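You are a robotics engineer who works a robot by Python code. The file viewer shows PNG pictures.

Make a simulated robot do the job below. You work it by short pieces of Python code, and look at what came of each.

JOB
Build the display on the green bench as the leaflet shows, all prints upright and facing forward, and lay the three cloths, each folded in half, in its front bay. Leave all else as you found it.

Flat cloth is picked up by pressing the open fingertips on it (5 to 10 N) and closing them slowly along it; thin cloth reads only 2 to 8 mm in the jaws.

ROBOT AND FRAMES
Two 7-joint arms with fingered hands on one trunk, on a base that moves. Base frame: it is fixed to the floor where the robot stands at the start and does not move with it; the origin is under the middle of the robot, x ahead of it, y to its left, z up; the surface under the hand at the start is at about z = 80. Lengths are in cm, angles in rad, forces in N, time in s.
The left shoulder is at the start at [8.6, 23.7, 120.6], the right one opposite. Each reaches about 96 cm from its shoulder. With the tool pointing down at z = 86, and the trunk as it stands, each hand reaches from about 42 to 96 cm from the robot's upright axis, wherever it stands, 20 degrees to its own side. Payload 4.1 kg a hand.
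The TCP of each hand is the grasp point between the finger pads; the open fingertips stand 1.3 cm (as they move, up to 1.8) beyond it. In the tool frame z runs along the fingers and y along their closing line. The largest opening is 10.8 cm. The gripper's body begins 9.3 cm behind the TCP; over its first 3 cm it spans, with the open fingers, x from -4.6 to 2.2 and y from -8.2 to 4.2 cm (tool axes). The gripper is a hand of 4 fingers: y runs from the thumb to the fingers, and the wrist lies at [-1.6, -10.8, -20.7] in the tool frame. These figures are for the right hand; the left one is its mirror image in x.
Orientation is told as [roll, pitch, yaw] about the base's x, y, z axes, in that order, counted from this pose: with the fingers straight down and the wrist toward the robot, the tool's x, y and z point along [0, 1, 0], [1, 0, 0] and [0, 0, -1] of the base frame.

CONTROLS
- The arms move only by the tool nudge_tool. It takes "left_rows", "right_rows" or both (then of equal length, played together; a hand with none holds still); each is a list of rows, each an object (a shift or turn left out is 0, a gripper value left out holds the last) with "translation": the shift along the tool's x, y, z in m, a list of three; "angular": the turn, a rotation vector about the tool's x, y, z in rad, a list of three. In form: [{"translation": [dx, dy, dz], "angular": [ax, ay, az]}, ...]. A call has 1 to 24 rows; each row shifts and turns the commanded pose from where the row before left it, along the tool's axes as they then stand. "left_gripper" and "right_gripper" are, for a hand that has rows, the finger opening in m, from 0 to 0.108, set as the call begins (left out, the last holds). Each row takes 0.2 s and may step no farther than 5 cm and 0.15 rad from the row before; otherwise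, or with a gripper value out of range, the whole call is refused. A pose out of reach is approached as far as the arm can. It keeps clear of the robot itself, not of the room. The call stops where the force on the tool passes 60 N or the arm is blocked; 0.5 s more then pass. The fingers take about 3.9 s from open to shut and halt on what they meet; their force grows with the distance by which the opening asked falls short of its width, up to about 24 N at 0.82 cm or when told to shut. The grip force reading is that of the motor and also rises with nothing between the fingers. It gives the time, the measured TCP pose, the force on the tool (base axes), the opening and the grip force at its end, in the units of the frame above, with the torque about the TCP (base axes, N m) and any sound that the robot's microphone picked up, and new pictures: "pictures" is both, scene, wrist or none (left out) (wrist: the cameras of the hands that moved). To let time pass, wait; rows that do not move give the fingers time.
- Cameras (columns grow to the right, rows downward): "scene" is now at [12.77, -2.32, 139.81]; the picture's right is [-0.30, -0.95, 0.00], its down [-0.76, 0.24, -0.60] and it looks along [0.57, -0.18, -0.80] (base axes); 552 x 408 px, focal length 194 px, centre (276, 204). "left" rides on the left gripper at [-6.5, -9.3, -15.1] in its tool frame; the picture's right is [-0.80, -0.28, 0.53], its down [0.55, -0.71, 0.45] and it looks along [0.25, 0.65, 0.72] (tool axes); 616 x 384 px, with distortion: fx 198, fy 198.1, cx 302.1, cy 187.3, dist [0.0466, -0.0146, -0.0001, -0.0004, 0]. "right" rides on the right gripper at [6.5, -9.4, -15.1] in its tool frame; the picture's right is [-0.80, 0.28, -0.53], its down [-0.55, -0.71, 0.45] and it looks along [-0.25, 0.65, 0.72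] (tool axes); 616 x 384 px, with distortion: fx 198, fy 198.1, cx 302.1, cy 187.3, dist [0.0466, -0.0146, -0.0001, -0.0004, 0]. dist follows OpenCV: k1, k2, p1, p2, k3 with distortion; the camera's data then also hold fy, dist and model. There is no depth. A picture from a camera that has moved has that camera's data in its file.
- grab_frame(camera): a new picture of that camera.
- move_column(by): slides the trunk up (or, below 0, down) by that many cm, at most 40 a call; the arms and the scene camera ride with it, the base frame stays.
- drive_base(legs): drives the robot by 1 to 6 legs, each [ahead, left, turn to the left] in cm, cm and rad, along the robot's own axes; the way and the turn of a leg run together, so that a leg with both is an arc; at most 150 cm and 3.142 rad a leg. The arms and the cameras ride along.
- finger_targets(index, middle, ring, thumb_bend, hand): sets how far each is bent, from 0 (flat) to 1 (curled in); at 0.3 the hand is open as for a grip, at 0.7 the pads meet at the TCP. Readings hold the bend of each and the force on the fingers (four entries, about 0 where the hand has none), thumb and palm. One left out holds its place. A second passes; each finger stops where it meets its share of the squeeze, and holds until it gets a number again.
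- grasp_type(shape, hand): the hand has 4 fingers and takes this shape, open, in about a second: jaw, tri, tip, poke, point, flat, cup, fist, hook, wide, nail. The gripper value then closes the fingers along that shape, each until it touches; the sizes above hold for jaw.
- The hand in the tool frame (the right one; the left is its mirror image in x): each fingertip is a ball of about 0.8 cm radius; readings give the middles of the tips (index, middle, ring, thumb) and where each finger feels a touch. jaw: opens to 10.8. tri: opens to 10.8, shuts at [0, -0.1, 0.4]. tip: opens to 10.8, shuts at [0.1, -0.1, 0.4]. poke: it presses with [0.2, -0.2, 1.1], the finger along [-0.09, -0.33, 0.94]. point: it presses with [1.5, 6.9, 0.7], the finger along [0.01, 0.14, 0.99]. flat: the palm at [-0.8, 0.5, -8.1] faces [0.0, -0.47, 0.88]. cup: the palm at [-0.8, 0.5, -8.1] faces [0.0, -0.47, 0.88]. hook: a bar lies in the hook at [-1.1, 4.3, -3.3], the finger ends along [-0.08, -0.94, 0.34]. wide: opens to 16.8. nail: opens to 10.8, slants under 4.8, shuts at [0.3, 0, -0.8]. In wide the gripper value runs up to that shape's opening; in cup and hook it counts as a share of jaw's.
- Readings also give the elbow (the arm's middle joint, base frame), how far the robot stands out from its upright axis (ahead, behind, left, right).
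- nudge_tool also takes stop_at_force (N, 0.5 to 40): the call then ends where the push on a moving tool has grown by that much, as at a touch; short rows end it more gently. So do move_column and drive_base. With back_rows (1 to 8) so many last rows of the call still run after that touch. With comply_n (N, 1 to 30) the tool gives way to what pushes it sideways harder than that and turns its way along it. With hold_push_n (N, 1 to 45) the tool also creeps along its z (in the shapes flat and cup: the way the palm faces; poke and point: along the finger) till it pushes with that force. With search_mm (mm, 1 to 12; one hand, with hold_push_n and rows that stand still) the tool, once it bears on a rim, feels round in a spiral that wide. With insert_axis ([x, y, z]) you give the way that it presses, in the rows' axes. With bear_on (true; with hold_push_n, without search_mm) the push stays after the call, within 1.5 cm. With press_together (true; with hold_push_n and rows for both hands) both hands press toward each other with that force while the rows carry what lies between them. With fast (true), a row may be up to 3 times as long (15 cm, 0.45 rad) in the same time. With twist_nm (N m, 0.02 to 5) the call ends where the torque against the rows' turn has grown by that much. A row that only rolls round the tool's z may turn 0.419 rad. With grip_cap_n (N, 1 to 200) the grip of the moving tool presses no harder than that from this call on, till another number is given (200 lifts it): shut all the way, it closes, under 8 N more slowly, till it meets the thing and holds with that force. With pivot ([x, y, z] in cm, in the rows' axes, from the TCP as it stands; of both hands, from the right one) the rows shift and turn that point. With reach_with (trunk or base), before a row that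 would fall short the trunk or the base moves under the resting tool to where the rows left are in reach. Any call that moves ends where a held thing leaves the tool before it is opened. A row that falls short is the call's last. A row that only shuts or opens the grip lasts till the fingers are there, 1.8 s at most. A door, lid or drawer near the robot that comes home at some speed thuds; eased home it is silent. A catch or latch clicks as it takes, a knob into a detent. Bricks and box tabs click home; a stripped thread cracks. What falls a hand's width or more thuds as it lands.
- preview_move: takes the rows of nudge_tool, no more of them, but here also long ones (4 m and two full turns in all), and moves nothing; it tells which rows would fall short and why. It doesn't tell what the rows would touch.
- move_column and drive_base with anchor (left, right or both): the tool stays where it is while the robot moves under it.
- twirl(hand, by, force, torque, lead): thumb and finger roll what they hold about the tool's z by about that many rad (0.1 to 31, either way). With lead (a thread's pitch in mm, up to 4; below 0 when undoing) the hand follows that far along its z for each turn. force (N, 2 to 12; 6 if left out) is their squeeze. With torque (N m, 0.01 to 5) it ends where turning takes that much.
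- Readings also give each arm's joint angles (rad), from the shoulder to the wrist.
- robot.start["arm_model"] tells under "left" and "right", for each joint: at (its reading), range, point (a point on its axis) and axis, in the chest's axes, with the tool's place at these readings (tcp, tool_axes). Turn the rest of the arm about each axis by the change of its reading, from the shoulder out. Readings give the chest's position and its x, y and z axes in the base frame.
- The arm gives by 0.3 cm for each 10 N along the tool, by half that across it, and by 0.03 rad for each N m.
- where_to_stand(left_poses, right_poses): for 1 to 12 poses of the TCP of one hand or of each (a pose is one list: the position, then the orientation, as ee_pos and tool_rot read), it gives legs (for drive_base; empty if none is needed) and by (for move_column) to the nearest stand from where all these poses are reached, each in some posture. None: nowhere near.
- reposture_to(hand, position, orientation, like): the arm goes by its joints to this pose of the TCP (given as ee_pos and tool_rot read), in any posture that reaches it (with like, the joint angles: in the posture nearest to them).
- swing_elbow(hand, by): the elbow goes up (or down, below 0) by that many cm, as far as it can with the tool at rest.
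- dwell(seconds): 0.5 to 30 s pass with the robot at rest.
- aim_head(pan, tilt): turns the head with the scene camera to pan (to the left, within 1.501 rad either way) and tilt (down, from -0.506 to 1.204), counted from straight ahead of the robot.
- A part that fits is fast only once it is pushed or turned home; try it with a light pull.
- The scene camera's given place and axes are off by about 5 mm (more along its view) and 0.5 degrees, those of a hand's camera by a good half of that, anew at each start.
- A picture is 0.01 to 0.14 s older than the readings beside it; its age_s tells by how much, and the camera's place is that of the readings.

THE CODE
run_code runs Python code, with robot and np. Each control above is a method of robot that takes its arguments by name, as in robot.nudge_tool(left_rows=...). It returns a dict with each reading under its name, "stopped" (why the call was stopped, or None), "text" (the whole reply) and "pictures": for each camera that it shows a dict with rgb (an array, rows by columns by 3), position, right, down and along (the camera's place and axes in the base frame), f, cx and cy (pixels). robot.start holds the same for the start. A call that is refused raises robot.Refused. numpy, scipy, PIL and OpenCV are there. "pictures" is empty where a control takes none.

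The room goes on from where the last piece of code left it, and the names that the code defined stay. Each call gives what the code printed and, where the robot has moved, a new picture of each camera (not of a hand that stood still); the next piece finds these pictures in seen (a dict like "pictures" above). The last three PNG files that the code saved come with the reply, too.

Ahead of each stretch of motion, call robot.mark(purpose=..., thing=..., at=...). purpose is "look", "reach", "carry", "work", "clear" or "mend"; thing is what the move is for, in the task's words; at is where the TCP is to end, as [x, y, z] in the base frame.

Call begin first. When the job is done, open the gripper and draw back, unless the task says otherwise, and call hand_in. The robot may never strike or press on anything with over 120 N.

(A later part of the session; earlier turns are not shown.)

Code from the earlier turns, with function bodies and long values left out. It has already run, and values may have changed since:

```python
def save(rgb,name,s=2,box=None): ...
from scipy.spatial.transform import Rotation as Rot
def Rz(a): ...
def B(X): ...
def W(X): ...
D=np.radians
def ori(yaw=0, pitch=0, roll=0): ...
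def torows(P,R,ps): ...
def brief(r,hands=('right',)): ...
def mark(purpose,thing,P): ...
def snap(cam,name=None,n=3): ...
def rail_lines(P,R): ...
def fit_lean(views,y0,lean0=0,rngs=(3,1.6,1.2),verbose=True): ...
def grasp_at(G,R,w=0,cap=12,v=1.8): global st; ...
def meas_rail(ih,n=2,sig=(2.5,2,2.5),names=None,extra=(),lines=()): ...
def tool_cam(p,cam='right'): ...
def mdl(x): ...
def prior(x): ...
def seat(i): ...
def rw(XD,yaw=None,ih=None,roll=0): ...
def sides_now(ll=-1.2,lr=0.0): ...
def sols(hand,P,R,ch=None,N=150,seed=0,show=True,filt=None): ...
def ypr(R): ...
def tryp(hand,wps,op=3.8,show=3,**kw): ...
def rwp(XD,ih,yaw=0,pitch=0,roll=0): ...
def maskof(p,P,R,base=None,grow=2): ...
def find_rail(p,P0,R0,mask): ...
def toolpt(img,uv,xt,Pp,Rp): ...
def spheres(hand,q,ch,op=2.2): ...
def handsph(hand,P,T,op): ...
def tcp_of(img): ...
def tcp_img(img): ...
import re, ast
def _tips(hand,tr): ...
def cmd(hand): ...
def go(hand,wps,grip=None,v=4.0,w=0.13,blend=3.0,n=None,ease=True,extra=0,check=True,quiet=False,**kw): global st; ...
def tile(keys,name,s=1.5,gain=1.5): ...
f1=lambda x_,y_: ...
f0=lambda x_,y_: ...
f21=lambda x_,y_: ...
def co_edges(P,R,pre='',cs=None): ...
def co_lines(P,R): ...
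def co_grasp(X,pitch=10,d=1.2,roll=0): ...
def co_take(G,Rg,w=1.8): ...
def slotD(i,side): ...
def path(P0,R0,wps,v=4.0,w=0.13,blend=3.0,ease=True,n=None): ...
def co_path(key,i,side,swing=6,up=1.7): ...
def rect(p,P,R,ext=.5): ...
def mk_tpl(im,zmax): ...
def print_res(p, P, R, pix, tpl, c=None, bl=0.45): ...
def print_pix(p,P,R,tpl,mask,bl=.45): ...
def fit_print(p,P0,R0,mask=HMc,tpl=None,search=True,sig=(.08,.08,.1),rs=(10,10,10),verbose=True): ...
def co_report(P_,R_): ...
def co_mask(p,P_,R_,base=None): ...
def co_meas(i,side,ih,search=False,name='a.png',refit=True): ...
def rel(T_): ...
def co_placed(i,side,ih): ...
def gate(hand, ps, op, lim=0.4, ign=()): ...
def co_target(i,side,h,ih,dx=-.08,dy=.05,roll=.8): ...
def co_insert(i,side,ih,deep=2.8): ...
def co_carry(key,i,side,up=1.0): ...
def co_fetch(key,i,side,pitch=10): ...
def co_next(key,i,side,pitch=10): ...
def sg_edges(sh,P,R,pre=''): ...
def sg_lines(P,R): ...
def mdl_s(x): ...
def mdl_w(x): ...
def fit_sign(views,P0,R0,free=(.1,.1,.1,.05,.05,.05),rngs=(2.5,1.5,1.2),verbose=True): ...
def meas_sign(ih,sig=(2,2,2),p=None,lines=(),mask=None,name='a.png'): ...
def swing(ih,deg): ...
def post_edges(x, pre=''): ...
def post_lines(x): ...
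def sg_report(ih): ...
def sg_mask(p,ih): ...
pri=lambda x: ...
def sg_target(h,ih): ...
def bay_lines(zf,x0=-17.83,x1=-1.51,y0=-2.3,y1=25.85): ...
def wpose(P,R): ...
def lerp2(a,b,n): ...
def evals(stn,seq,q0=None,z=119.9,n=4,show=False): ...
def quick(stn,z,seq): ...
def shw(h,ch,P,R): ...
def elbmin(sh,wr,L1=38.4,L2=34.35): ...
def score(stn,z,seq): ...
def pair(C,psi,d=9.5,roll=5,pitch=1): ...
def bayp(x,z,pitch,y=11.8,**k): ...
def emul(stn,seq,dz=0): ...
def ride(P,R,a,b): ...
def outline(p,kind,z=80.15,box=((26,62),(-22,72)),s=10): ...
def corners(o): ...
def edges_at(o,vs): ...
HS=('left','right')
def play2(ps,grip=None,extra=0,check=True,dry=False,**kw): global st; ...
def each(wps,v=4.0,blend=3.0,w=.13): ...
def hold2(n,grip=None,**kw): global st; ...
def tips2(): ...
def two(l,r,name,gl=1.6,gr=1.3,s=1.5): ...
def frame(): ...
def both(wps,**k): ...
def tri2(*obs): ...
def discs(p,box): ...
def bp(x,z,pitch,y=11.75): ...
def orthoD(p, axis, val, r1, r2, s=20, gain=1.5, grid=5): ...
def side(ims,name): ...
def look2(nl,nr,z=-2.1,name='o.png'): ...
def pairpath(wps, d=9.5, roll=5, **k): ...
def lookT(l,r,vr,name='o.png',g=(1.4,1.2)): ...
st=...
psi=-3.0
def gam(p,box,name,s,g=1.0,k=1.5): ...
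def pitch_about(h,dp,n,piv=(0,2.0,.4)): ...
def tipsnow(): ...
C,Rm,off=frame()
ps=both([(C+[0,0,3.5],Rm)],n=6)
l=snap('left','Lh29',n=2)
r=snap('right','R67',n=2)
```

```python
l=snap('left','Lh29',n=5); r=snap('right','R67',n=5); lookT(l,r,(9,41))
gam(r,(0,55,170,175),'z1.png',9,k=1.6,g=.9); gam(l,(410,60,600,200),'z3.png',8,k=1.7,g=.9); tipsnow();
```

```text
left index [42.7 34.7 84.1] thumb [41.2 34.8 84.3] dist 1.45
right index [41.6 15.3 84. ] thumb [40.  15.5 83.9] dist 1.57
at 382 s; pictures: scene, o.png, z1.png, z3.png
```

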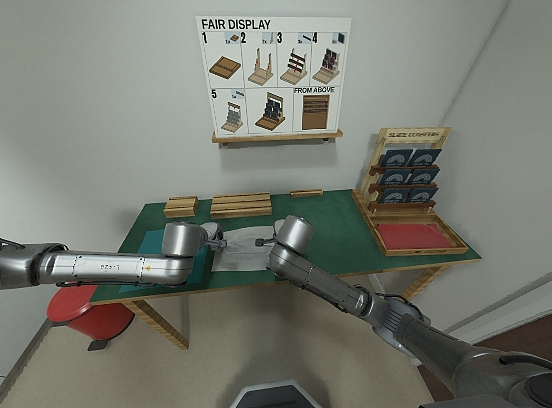

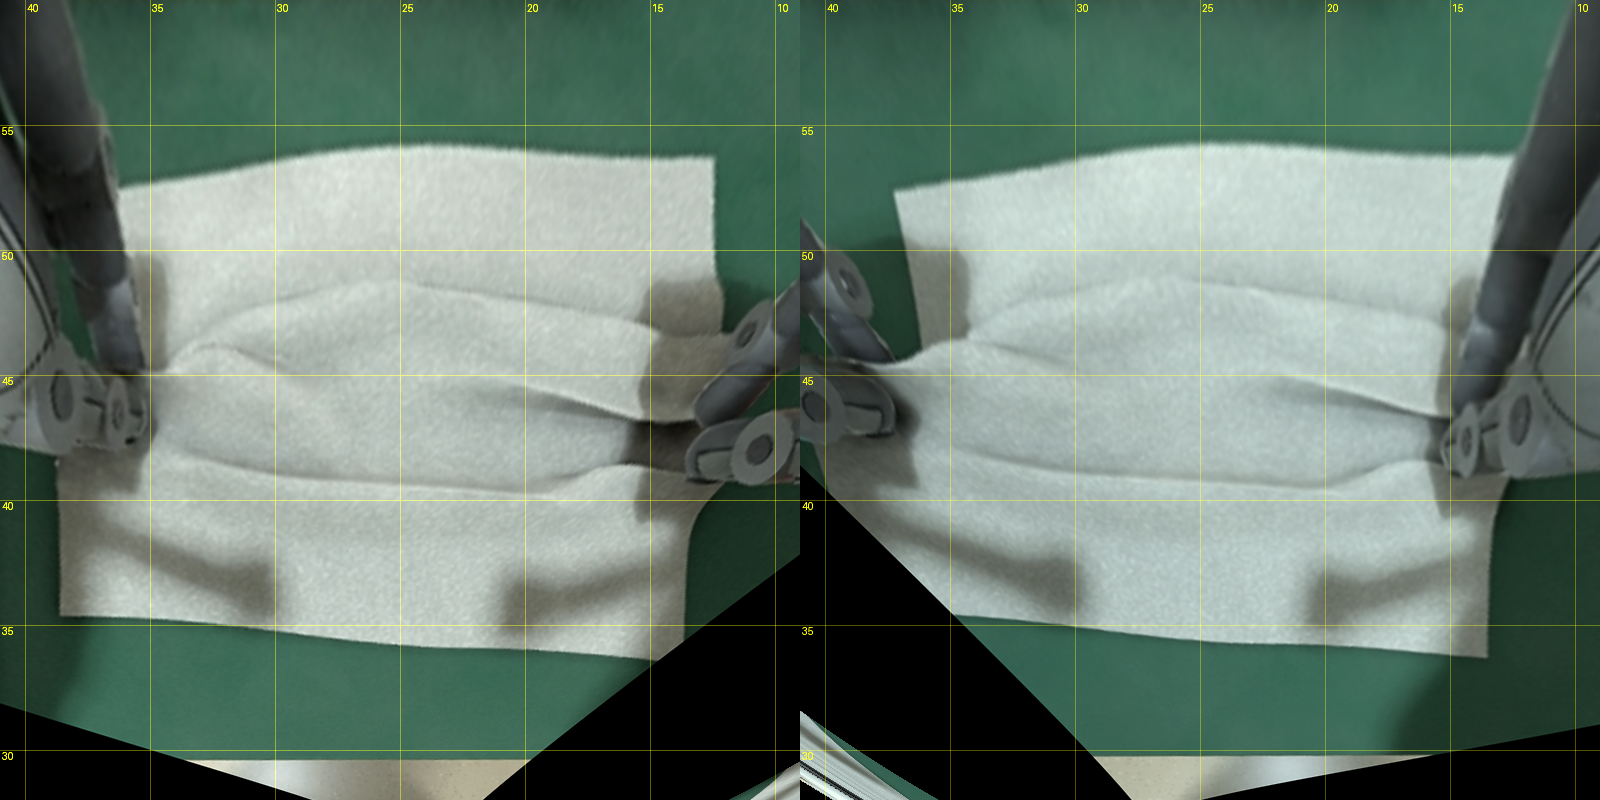

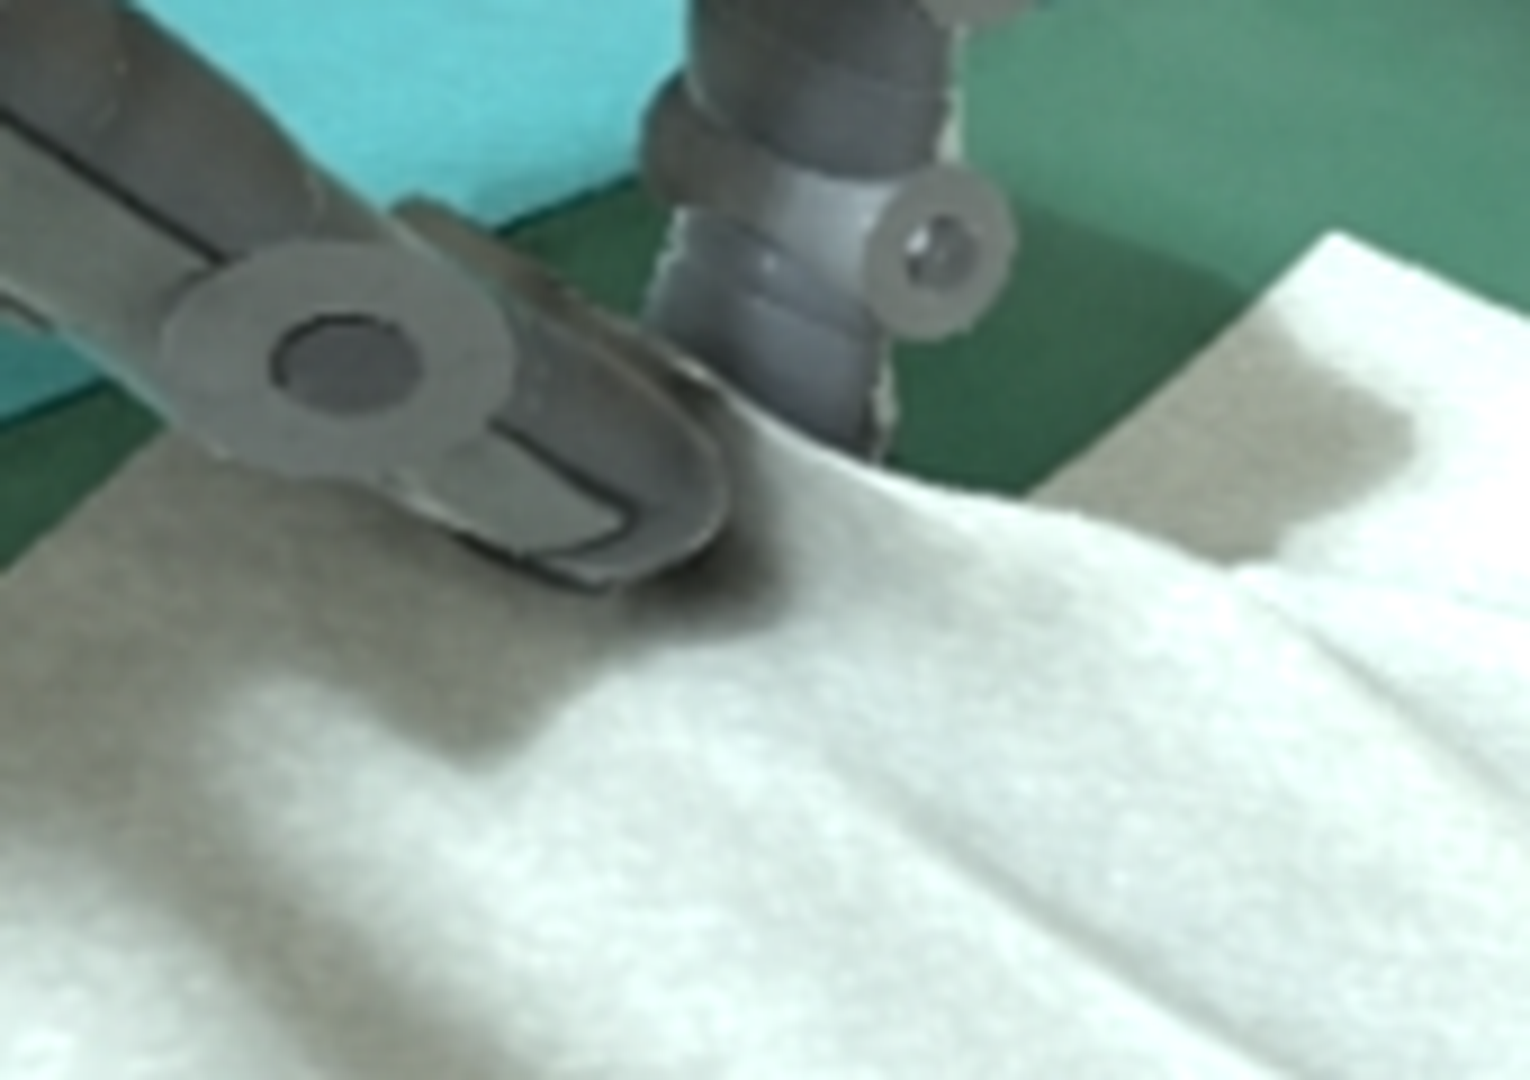

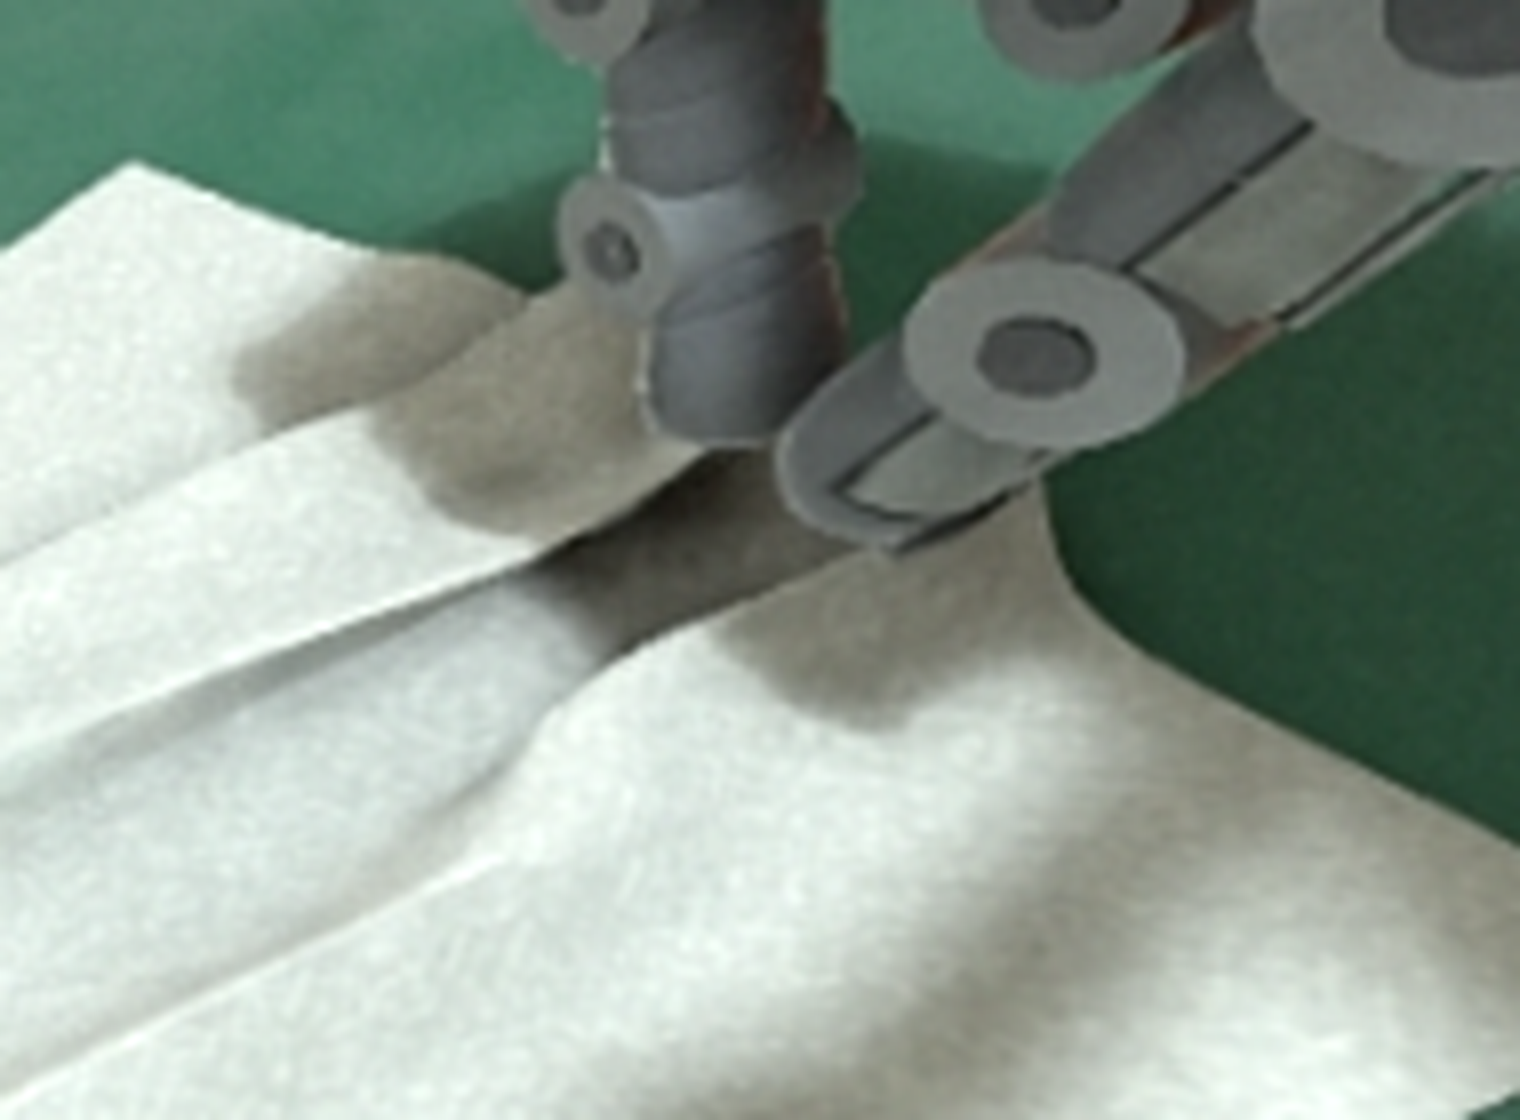

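```python
psi=-3.0; Rr=ori(psi,-2.5,5); P0=np.array([42.1,15.0,0])
mark('mend','white cloth',P0+[0,0,81.4])
Pc,Rc=cmd('right'); ps=path(Pc,Rc,[(P0+[0,0,83.6],Rr)],n=6)+path(P0+[0,0,83.6],Rr,[(P0+[0,0,81.65],Rr)],n=4)
st=robot.nudge_tool(right_rows=torows(Pc,Rc,ps),right_gripper=.04); brief(st,HS); tips2()
st=robot.nudge_tool(right_rows=[{'translation':[0,0,0]}]*5,hold_push_n=5); brief(st,('right',)); tips2()
l=snap('left','Lh30',n=1); r=snap('right','R68',n=1); lookT(l,r,(9,41))
```

```text
t 384.7 stopped: None | base [-6.65, 25.97, -0.36]
left P [41.49 34.95 84.36] z_t [ 0.02 -0.09 -1.  ] y_t [ 1.   -0.06  0.02] F [-1.6 -0.4 -1.2] M [ 0.18 -0.28  0.02] w 1.29 gf 14.8
   q [1.037, 0.988, -1.55, 2.225, 0.347, -1.21, 1.751] elb [ 21.  71. 112.] ff [0.1, 0.1, 0.1, 0.1, 0.0, 0.0]
right P [42.04 14.94 81.82] z_t [-0.04  0.09 -0.99] y_t [ 1.   -0.05 -0.04] F [-0.5  1.1  0.3] M [-0.06  0.02 -0.02] w 3.96 gf 0.0
   q [0.459, 0.335, -0.771, 2.019, 0.112, -1.665, 1.049] elb [ 12. -11.  88.] ff [0.0, 0.1, 0.0, 0.0, 0.0, 0.0]
  > right joints allow a turn about the tool's z of: [0.698, -4.363]
   left tips [[42.67, 34.66, 84.13], [41.16, 36.44, 90.56], [41.19, 38.43, 91.18], [41.18, 34.73, 84.24]]
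   right tips [[44.84, 14.96, 81.28], [41.75, 13.5, 86.85], [41.38, 11.74, 87.58], [39.21, 14.99, 81.63]]
t 386.2 stopped: None | base [-6.65, 25.97, -0.36]
right P [42.09 15.08 81.42] z_t [-0.03  0.09 -0.99] y_t [ 1.   -0.05 -0.04] F [0.5 1.  5. ] M [ 0.11 -0.02 -0.06] w 4.03 gf 0.1
   q [0.452, 0.333, -0.777, 2.011, 0.098, -1.646, 1.051] elb [ 12. -11.  88.] ff [0.0, 0.1, 0.0, 0.0, 0.0, 0.1]
  > left_mean force: [-1.55, 0.24, -1.12]
  > right_mean force: [0.39, 0.46, 2.51]
  > right joints allow a turn about the tool's z of: [0.698, -4.363]
   left tips [[42.65, 34.69, 84.13], [41.14, 36.47, 90.56], [41.17, 38.45, 91.18], [41.16, 34.75, 84.24]]
   right tips [[44.78, 14.99, 80.96], [41.77, 13.64, 86.45], [41.4, 11.87, 87.17], [39.26, 15.12, 81.21]]
at 386 s; pictures: scene, right, o.png
```

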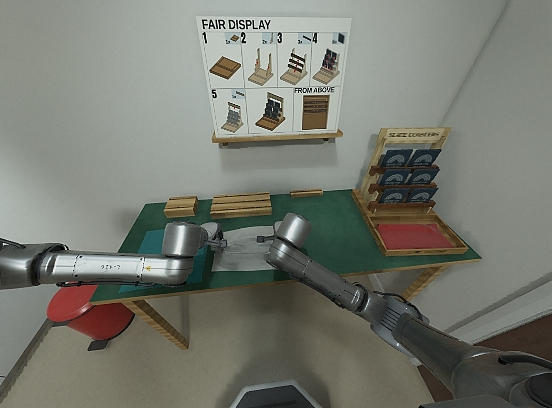

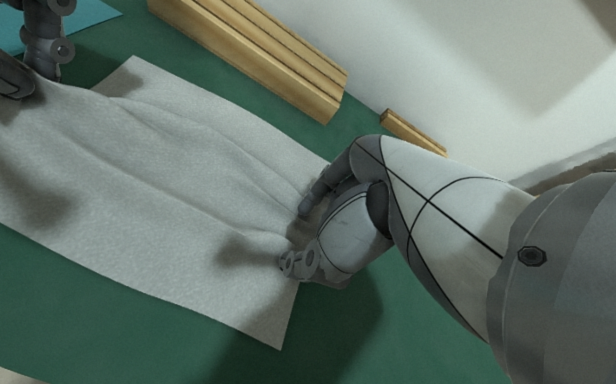

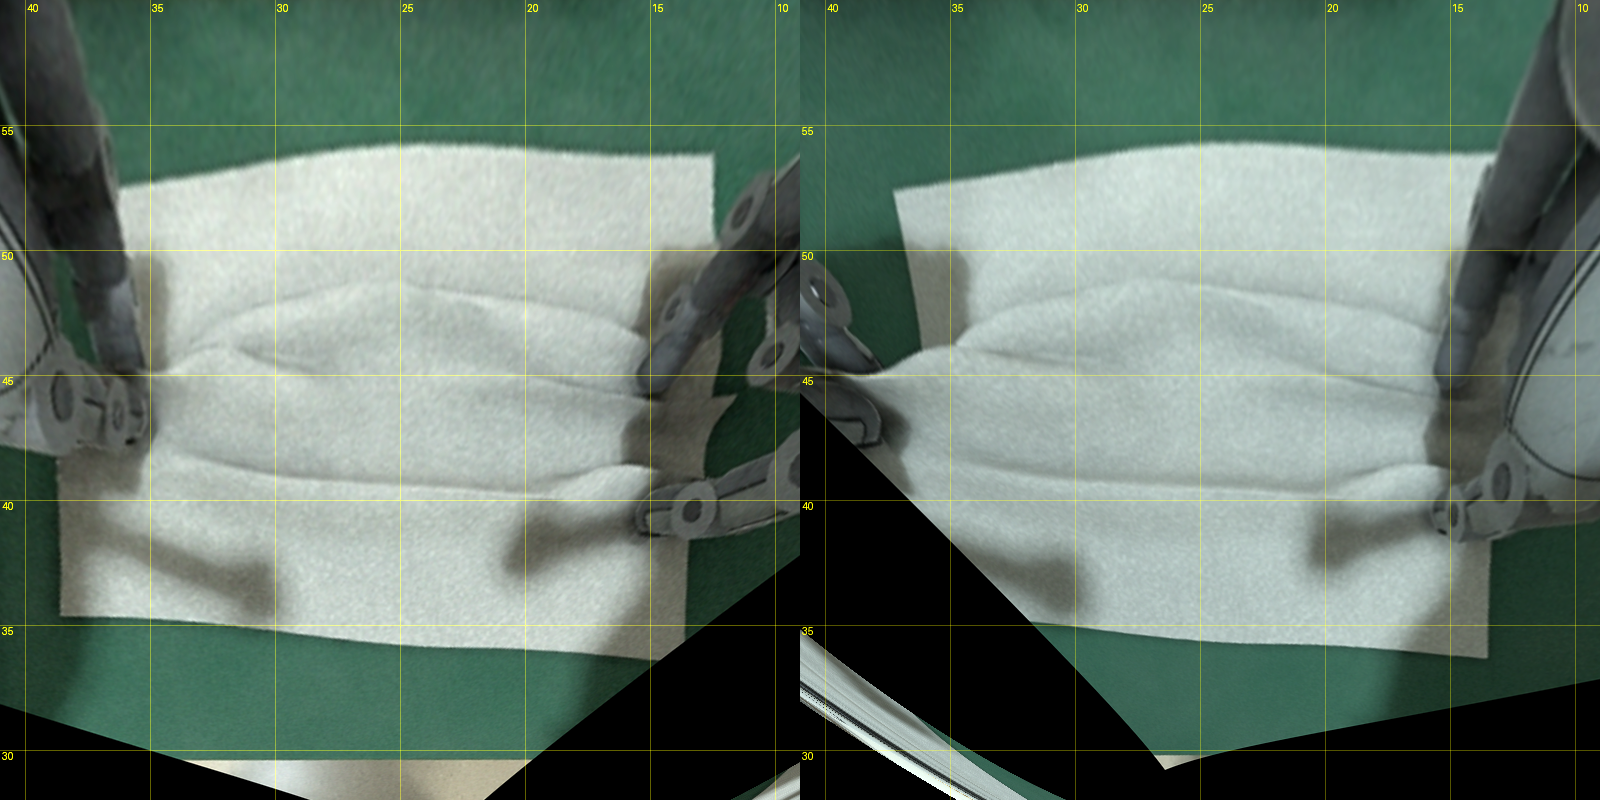

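```python
def drag(h,du,n,f=5,**kw):
    global st
    Pc,Rc=cmd(h); ps=path(Pc,Rc,[(Pc+Rz(D(psi))@[du,0,0],Rc)],n=n)
    st=robot.nudge_tool(**{h+'_rows':torows(Pc,Rc,ps)},hold_push_n=f,**kw); brief(st,(h,)); tips2()
drag('right',3.3,9,f=4)
l=snap('left','Lh31',n=1); r=snap('right','R69',n=1); lookT(l,r,(9,41)); gam(l,(400,40,600,180),'z3.png',7,k=1.7,g=.9)
```

```text
t 388.5 stopped: None | base [-6.65, 25.97, -0.36]
right P [45.27 14.88 81.47] z_t [-0.04  0.09 -0.99] y_t [ 1.   -0.05 -0.04] F [-3.4  0.5  3.3] M [ 0.16 -0.3   0.04] w 3.96 gf 0.0
   q [0.504, 0.326, -0.745, 1.92, 0.141, -1.604, 1.025] elb [ 13. -11.  89.] ff [0.0, 0.1, 0.0, 0.0, 0.0, 0.0]
  > right joints allow a turn about the tool's z of: [0.873, -4.189]
   left tips [[42.65, 34.67, 84.15], [41.13, 36.45, 90.58], [41.16, 38.44, 91.2], [41.15, 34.74, 84.26]]
   right tips [[48.16, 14.82, 80.91], [44.96, 13.44, 86.5], [44.6, 11.67, 87.23], [42.43, 14.92, 81.27]]
at 388 s; pictures: scene, right, o.png, z3.png
```

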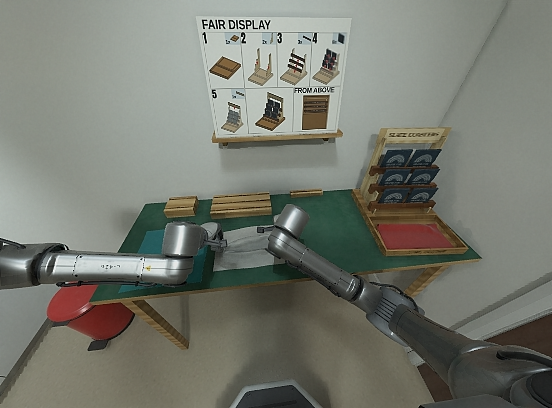

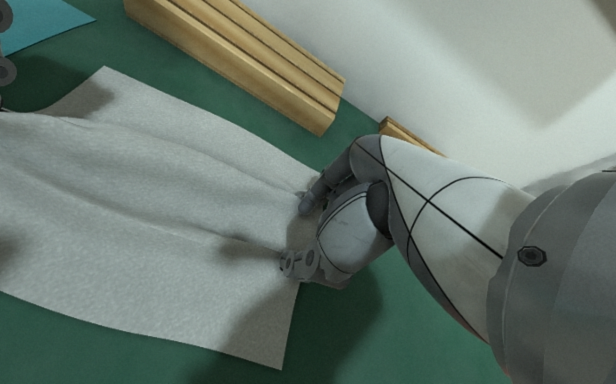

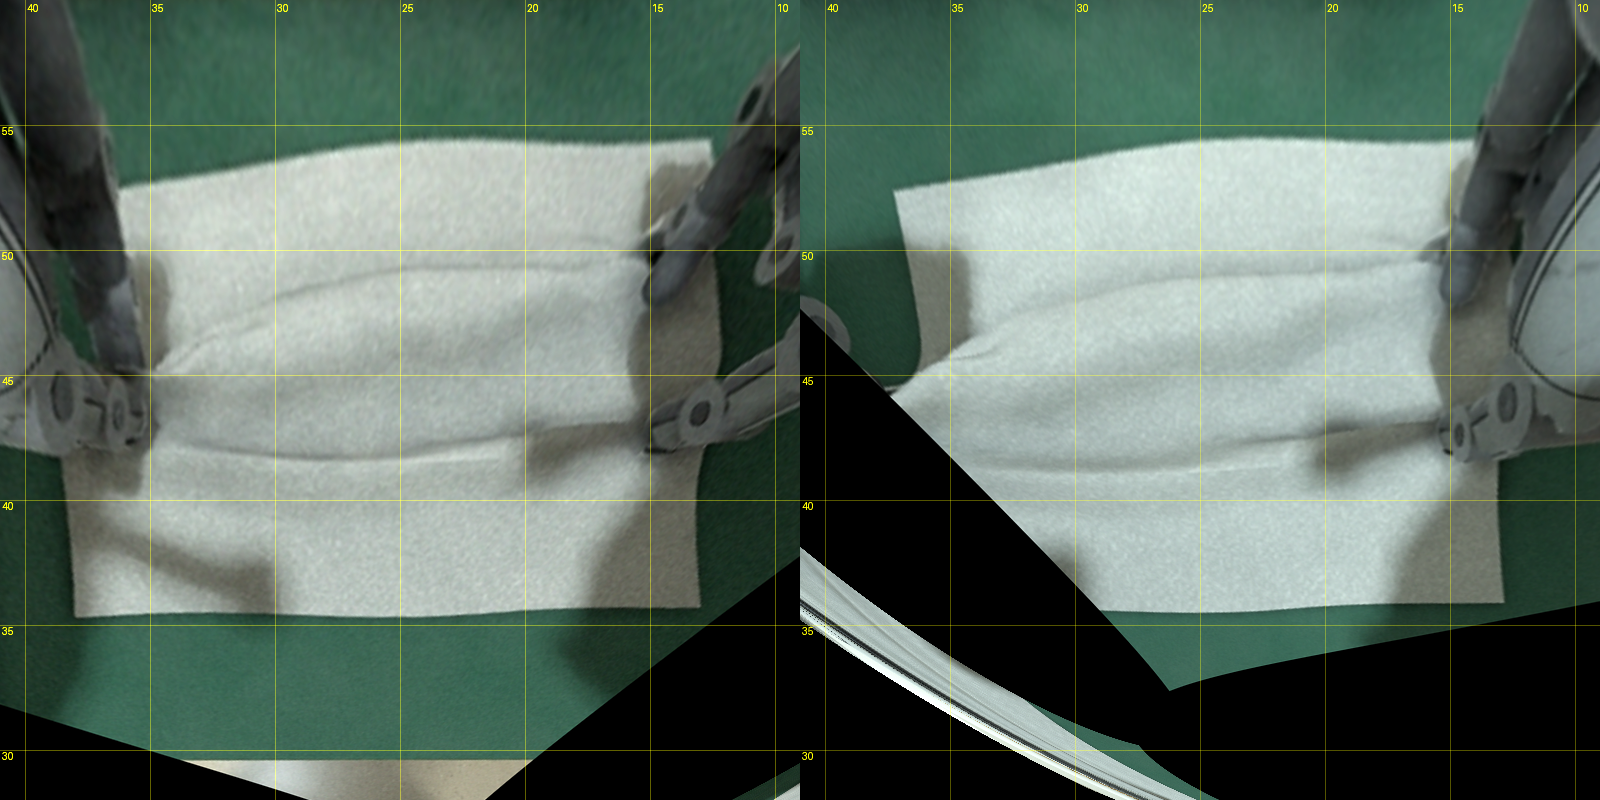

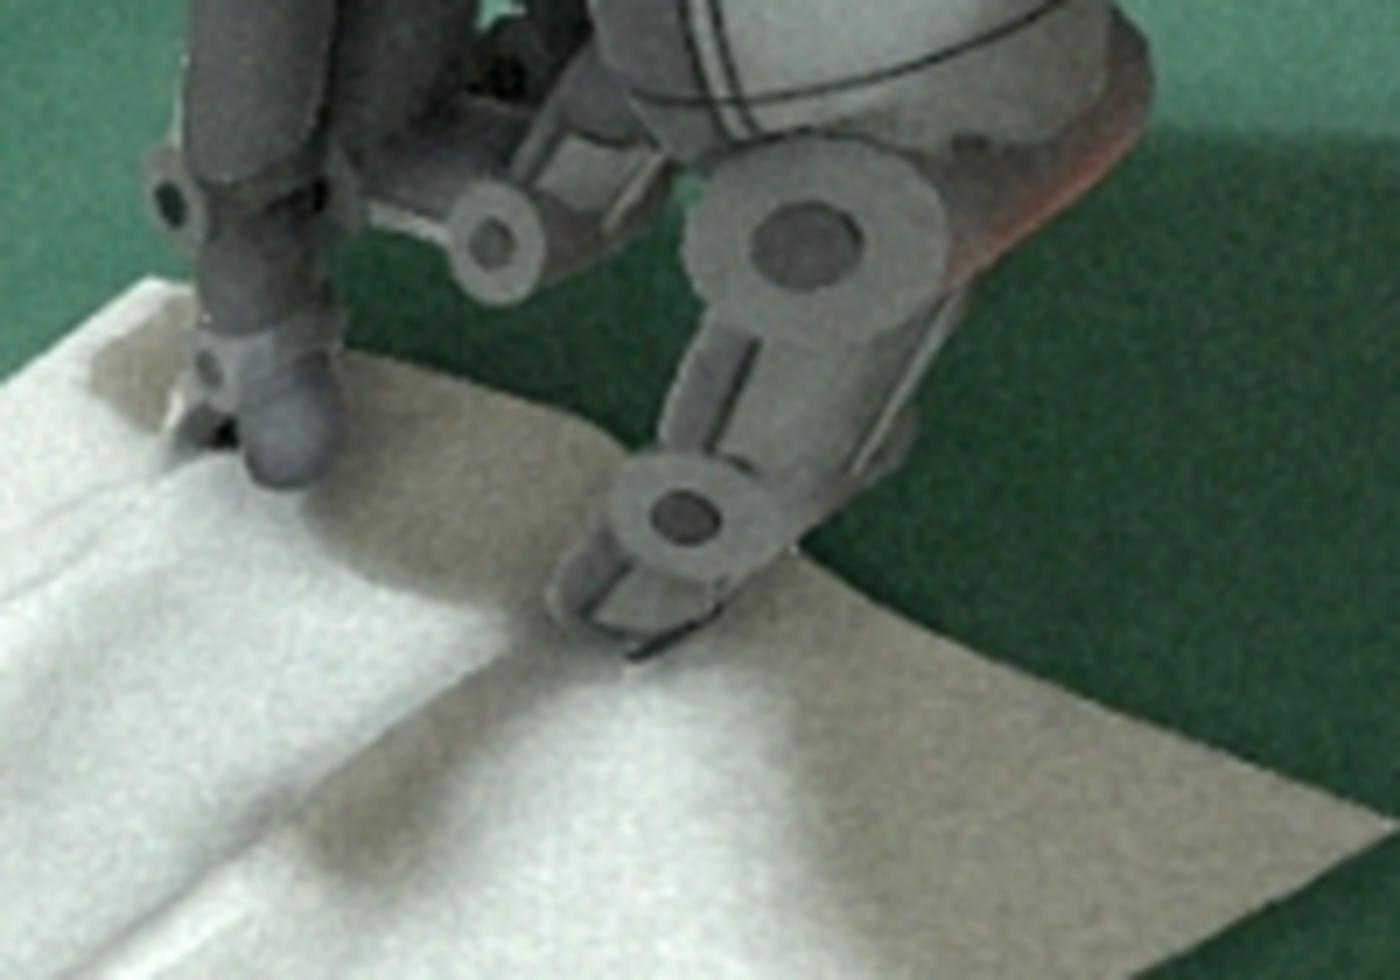

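```python
Pc,Rc=cmd('right'); ps=path(Pc,Rc,[(Pc+Rz(D(psi))@[-2.4,0,0],Rc)],n=6,ease=False)
mark('work','white cloth',ps[-1][0])
st=robot.nudge_tool(right_rows=torows(Pc,Rc,ps)+[{'translation':[0,0,0]}]*3,right_gripper=0,hold_push_n=5,grip_cap_n=15); brief(st,('right',)); tips2()
tipsnow()
l=snap('left','Lh32',n=2); r=snap('right','R70',n=2); lookT(l,r,(9,41)); gam(l,(420,50,600,180),'z3.png',8,k=1.7,g=.9); gam(r,(240,170,360,290),'z2.png',8,k=1.5,g=.9)
```

```text
t 390.8 stopped: None | base [-6.66, 25.97, -0.36]
right P [43.07 14.92 81.44] z_t [-0.03  0.09 -0.99] y_t [ 1.   -0.06 -0.04] F [-0.8 -0.4  4.7] M [-0.03 -0.49 -0.17] w 3.18 gf 0.1
   q [0.464, 0.326, -0.763, 1.983, 0.101, -1.635, 1.038] elb [ 12. -11.  88.] ff [0.0, 0.1, 0.0, 0.0, 0.0, 0.1]
  > left_mean force: [-1.3, 0.29, -1.43]
  > right_mean force: [0.45, 0.22, 3.87]
  > right joints allow a turn about the tool's z of: [0.698, -4.363]
   left tips [[42.65, 34.66, 84.14], [41.14, 36.44, 90.57], [41.17, 38.42, 91.19], [41.16, 34.72, 84.25]]
   right tips [[46.77, 14.68, 80.85], [42.73, 13.49, 86.47], [42.34, 11.72, 87.19], [42.22, 15.06, 81.16]]
left index [42.7 34.7 84.1] thumb [41.2 34.8 84.3] dist 1.45
right index [46.7 14.8 80.6] thumb [42.1 15.2 80.9] dist 4.62
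at 391 s; pictures: scene, right, o.png, z3.png, z2.png
```

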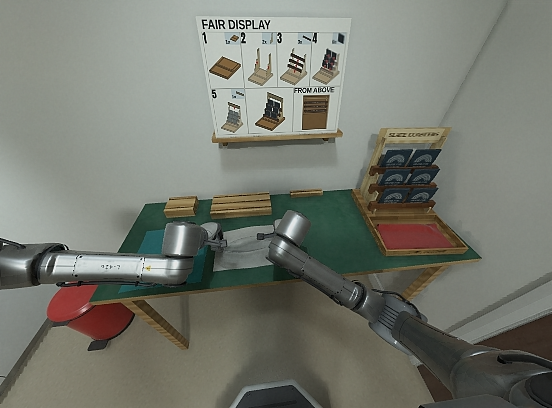

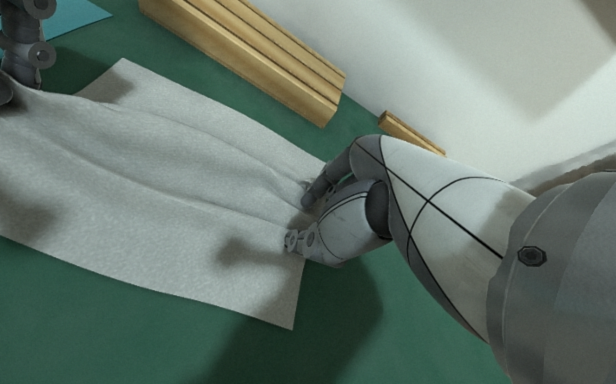

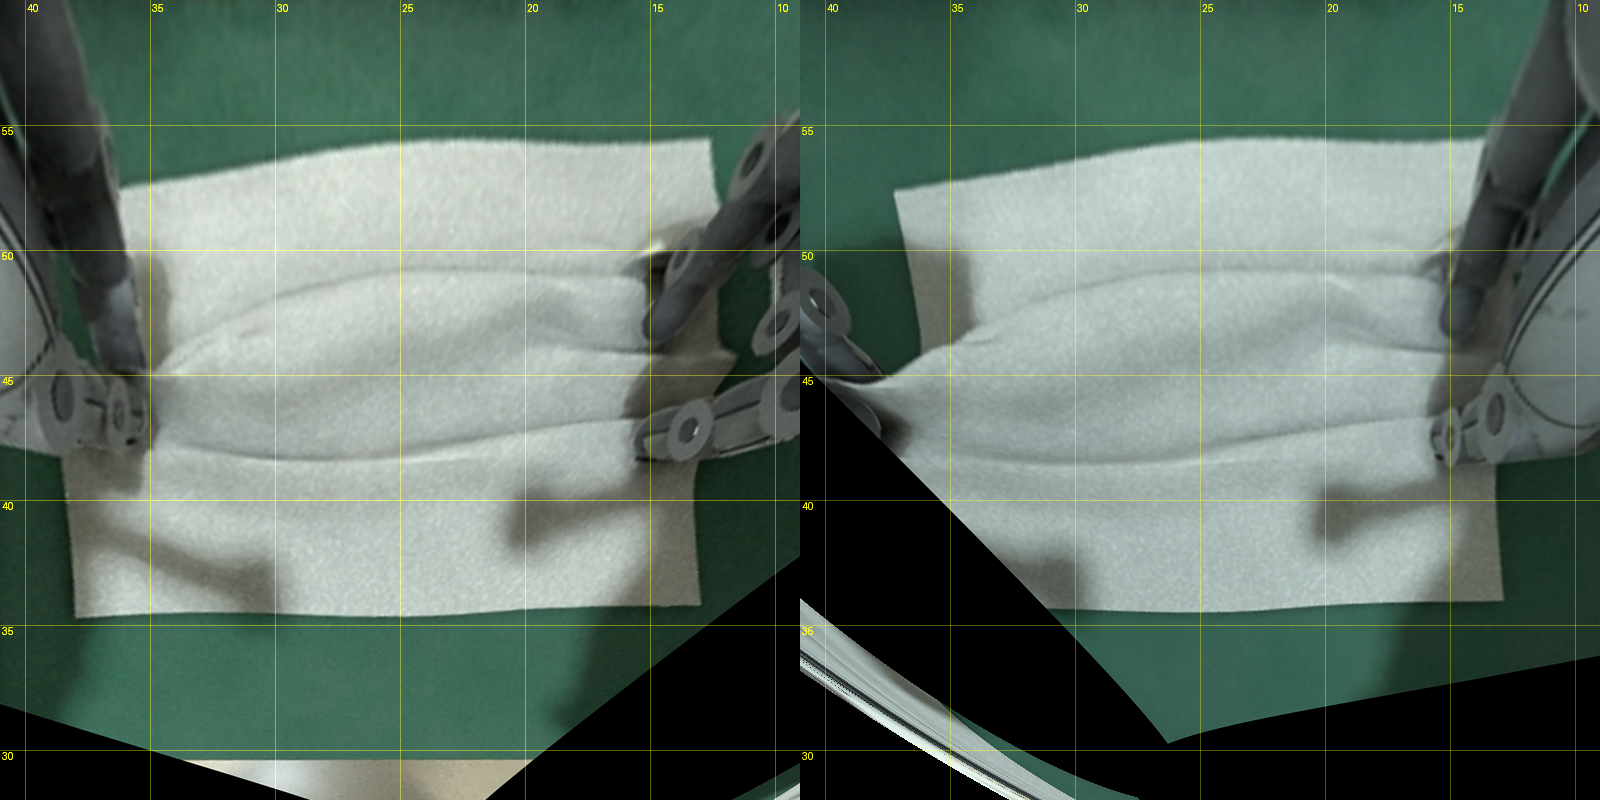

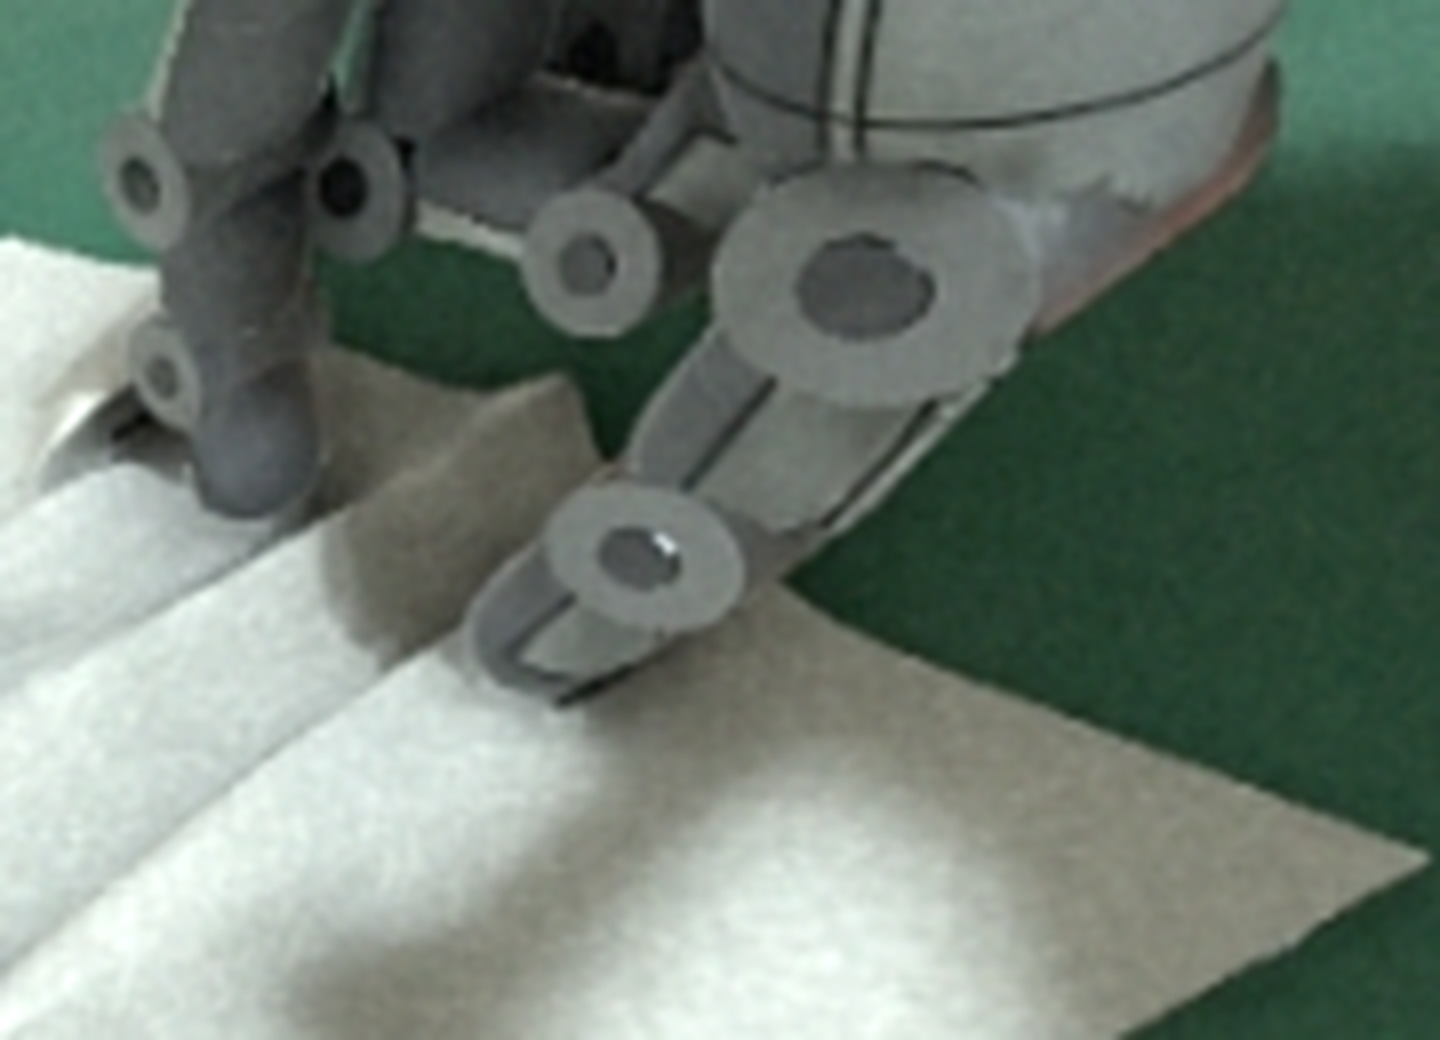

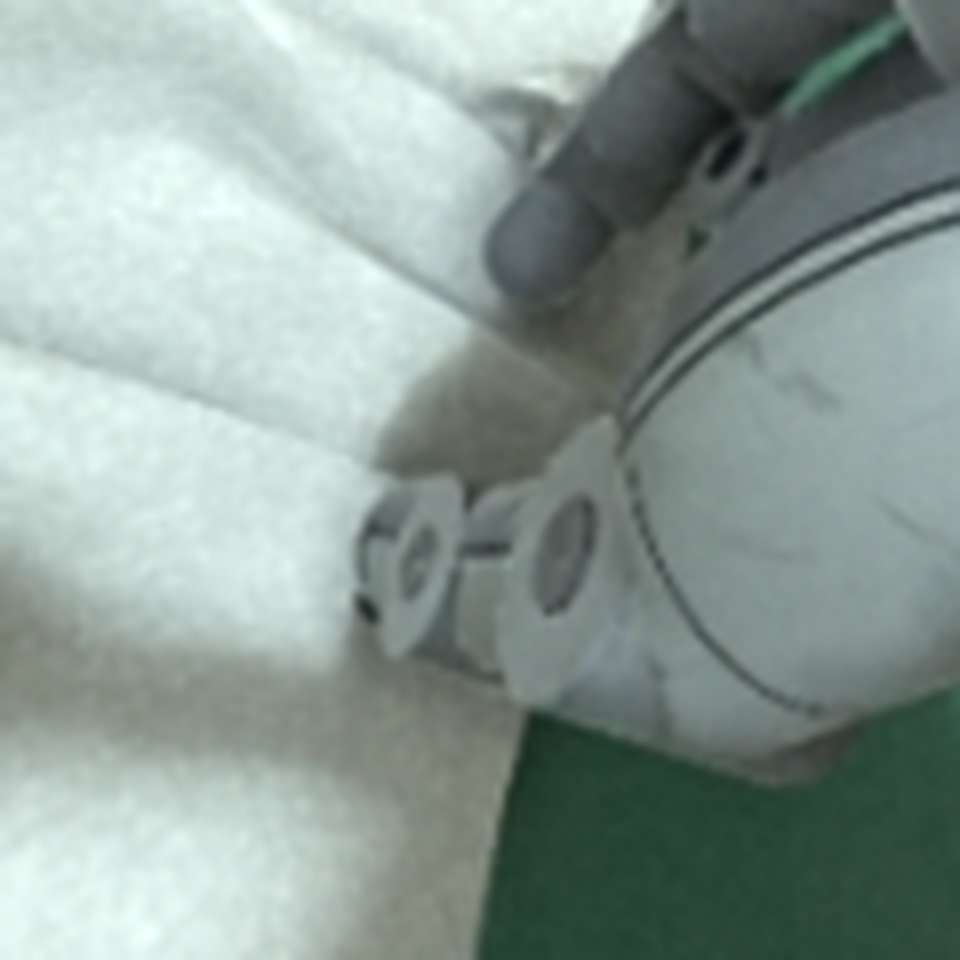

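```python
print(st['right_bend'])
st=robot.finger_targets(index=0.66,hand='right'); brief(st,('right',)); tips2(); print(st['right_bend'],st['right_fingertips'])
l=snap('left','Lh33',n=2); r=snap('right','R71',n=2); lookT(l,r,(9,41)); gam(l,(420,50,600,180),'z3.png',8,k=1.7,g=.9)
```

```text
[0.48, 0.93, 0.95, 0.7]
t 392.1 stopped: None | base [-6.65, 25.97, -0.36]
right P [43.14 14.76 81.53] z_t [-0.03  0.09 -1.  ] y_t [ 1.   -0.06 -0.03] F [ 1.7 -3.5  8.3] M [-0.02 -0.31 -0.03] w 2.52 gf 0.0
   q [0.464, 0.328, -0.763, 1.986, 0.096, -1.637, 1.04] elb [ 12. -11.  88.] ff [0.0, 0.0, 0.1, 0.0, 0.0, 0.0]
  > left_mean force: [-1.32, 0.33, -1.43]
  > right_mean force: [-0.49, -3.09, 7.21]
   left tips [[42.66, 34.63, 84.14], [41.15, 36.41, 90.57], [41.18, 38.39, 91.19], [41.17, 34.7, 84.25]]
   right tips [[46.44, 15.11, 80.92], [42.77, 13.34, 86.56], [42.38, 11.57, 87.29], [42.54, 14.92, 81.19]]
[0.5, 0.93, 0.95, 0.74] [[0.5, 3.29, 0.55], [-0.99, -0.44, -5.13], [-2.7, -0.75, -6.0], [0.09, -0.6, 0.37]]
at 392 s; pictures: scene, right, o.png, z3.png
```

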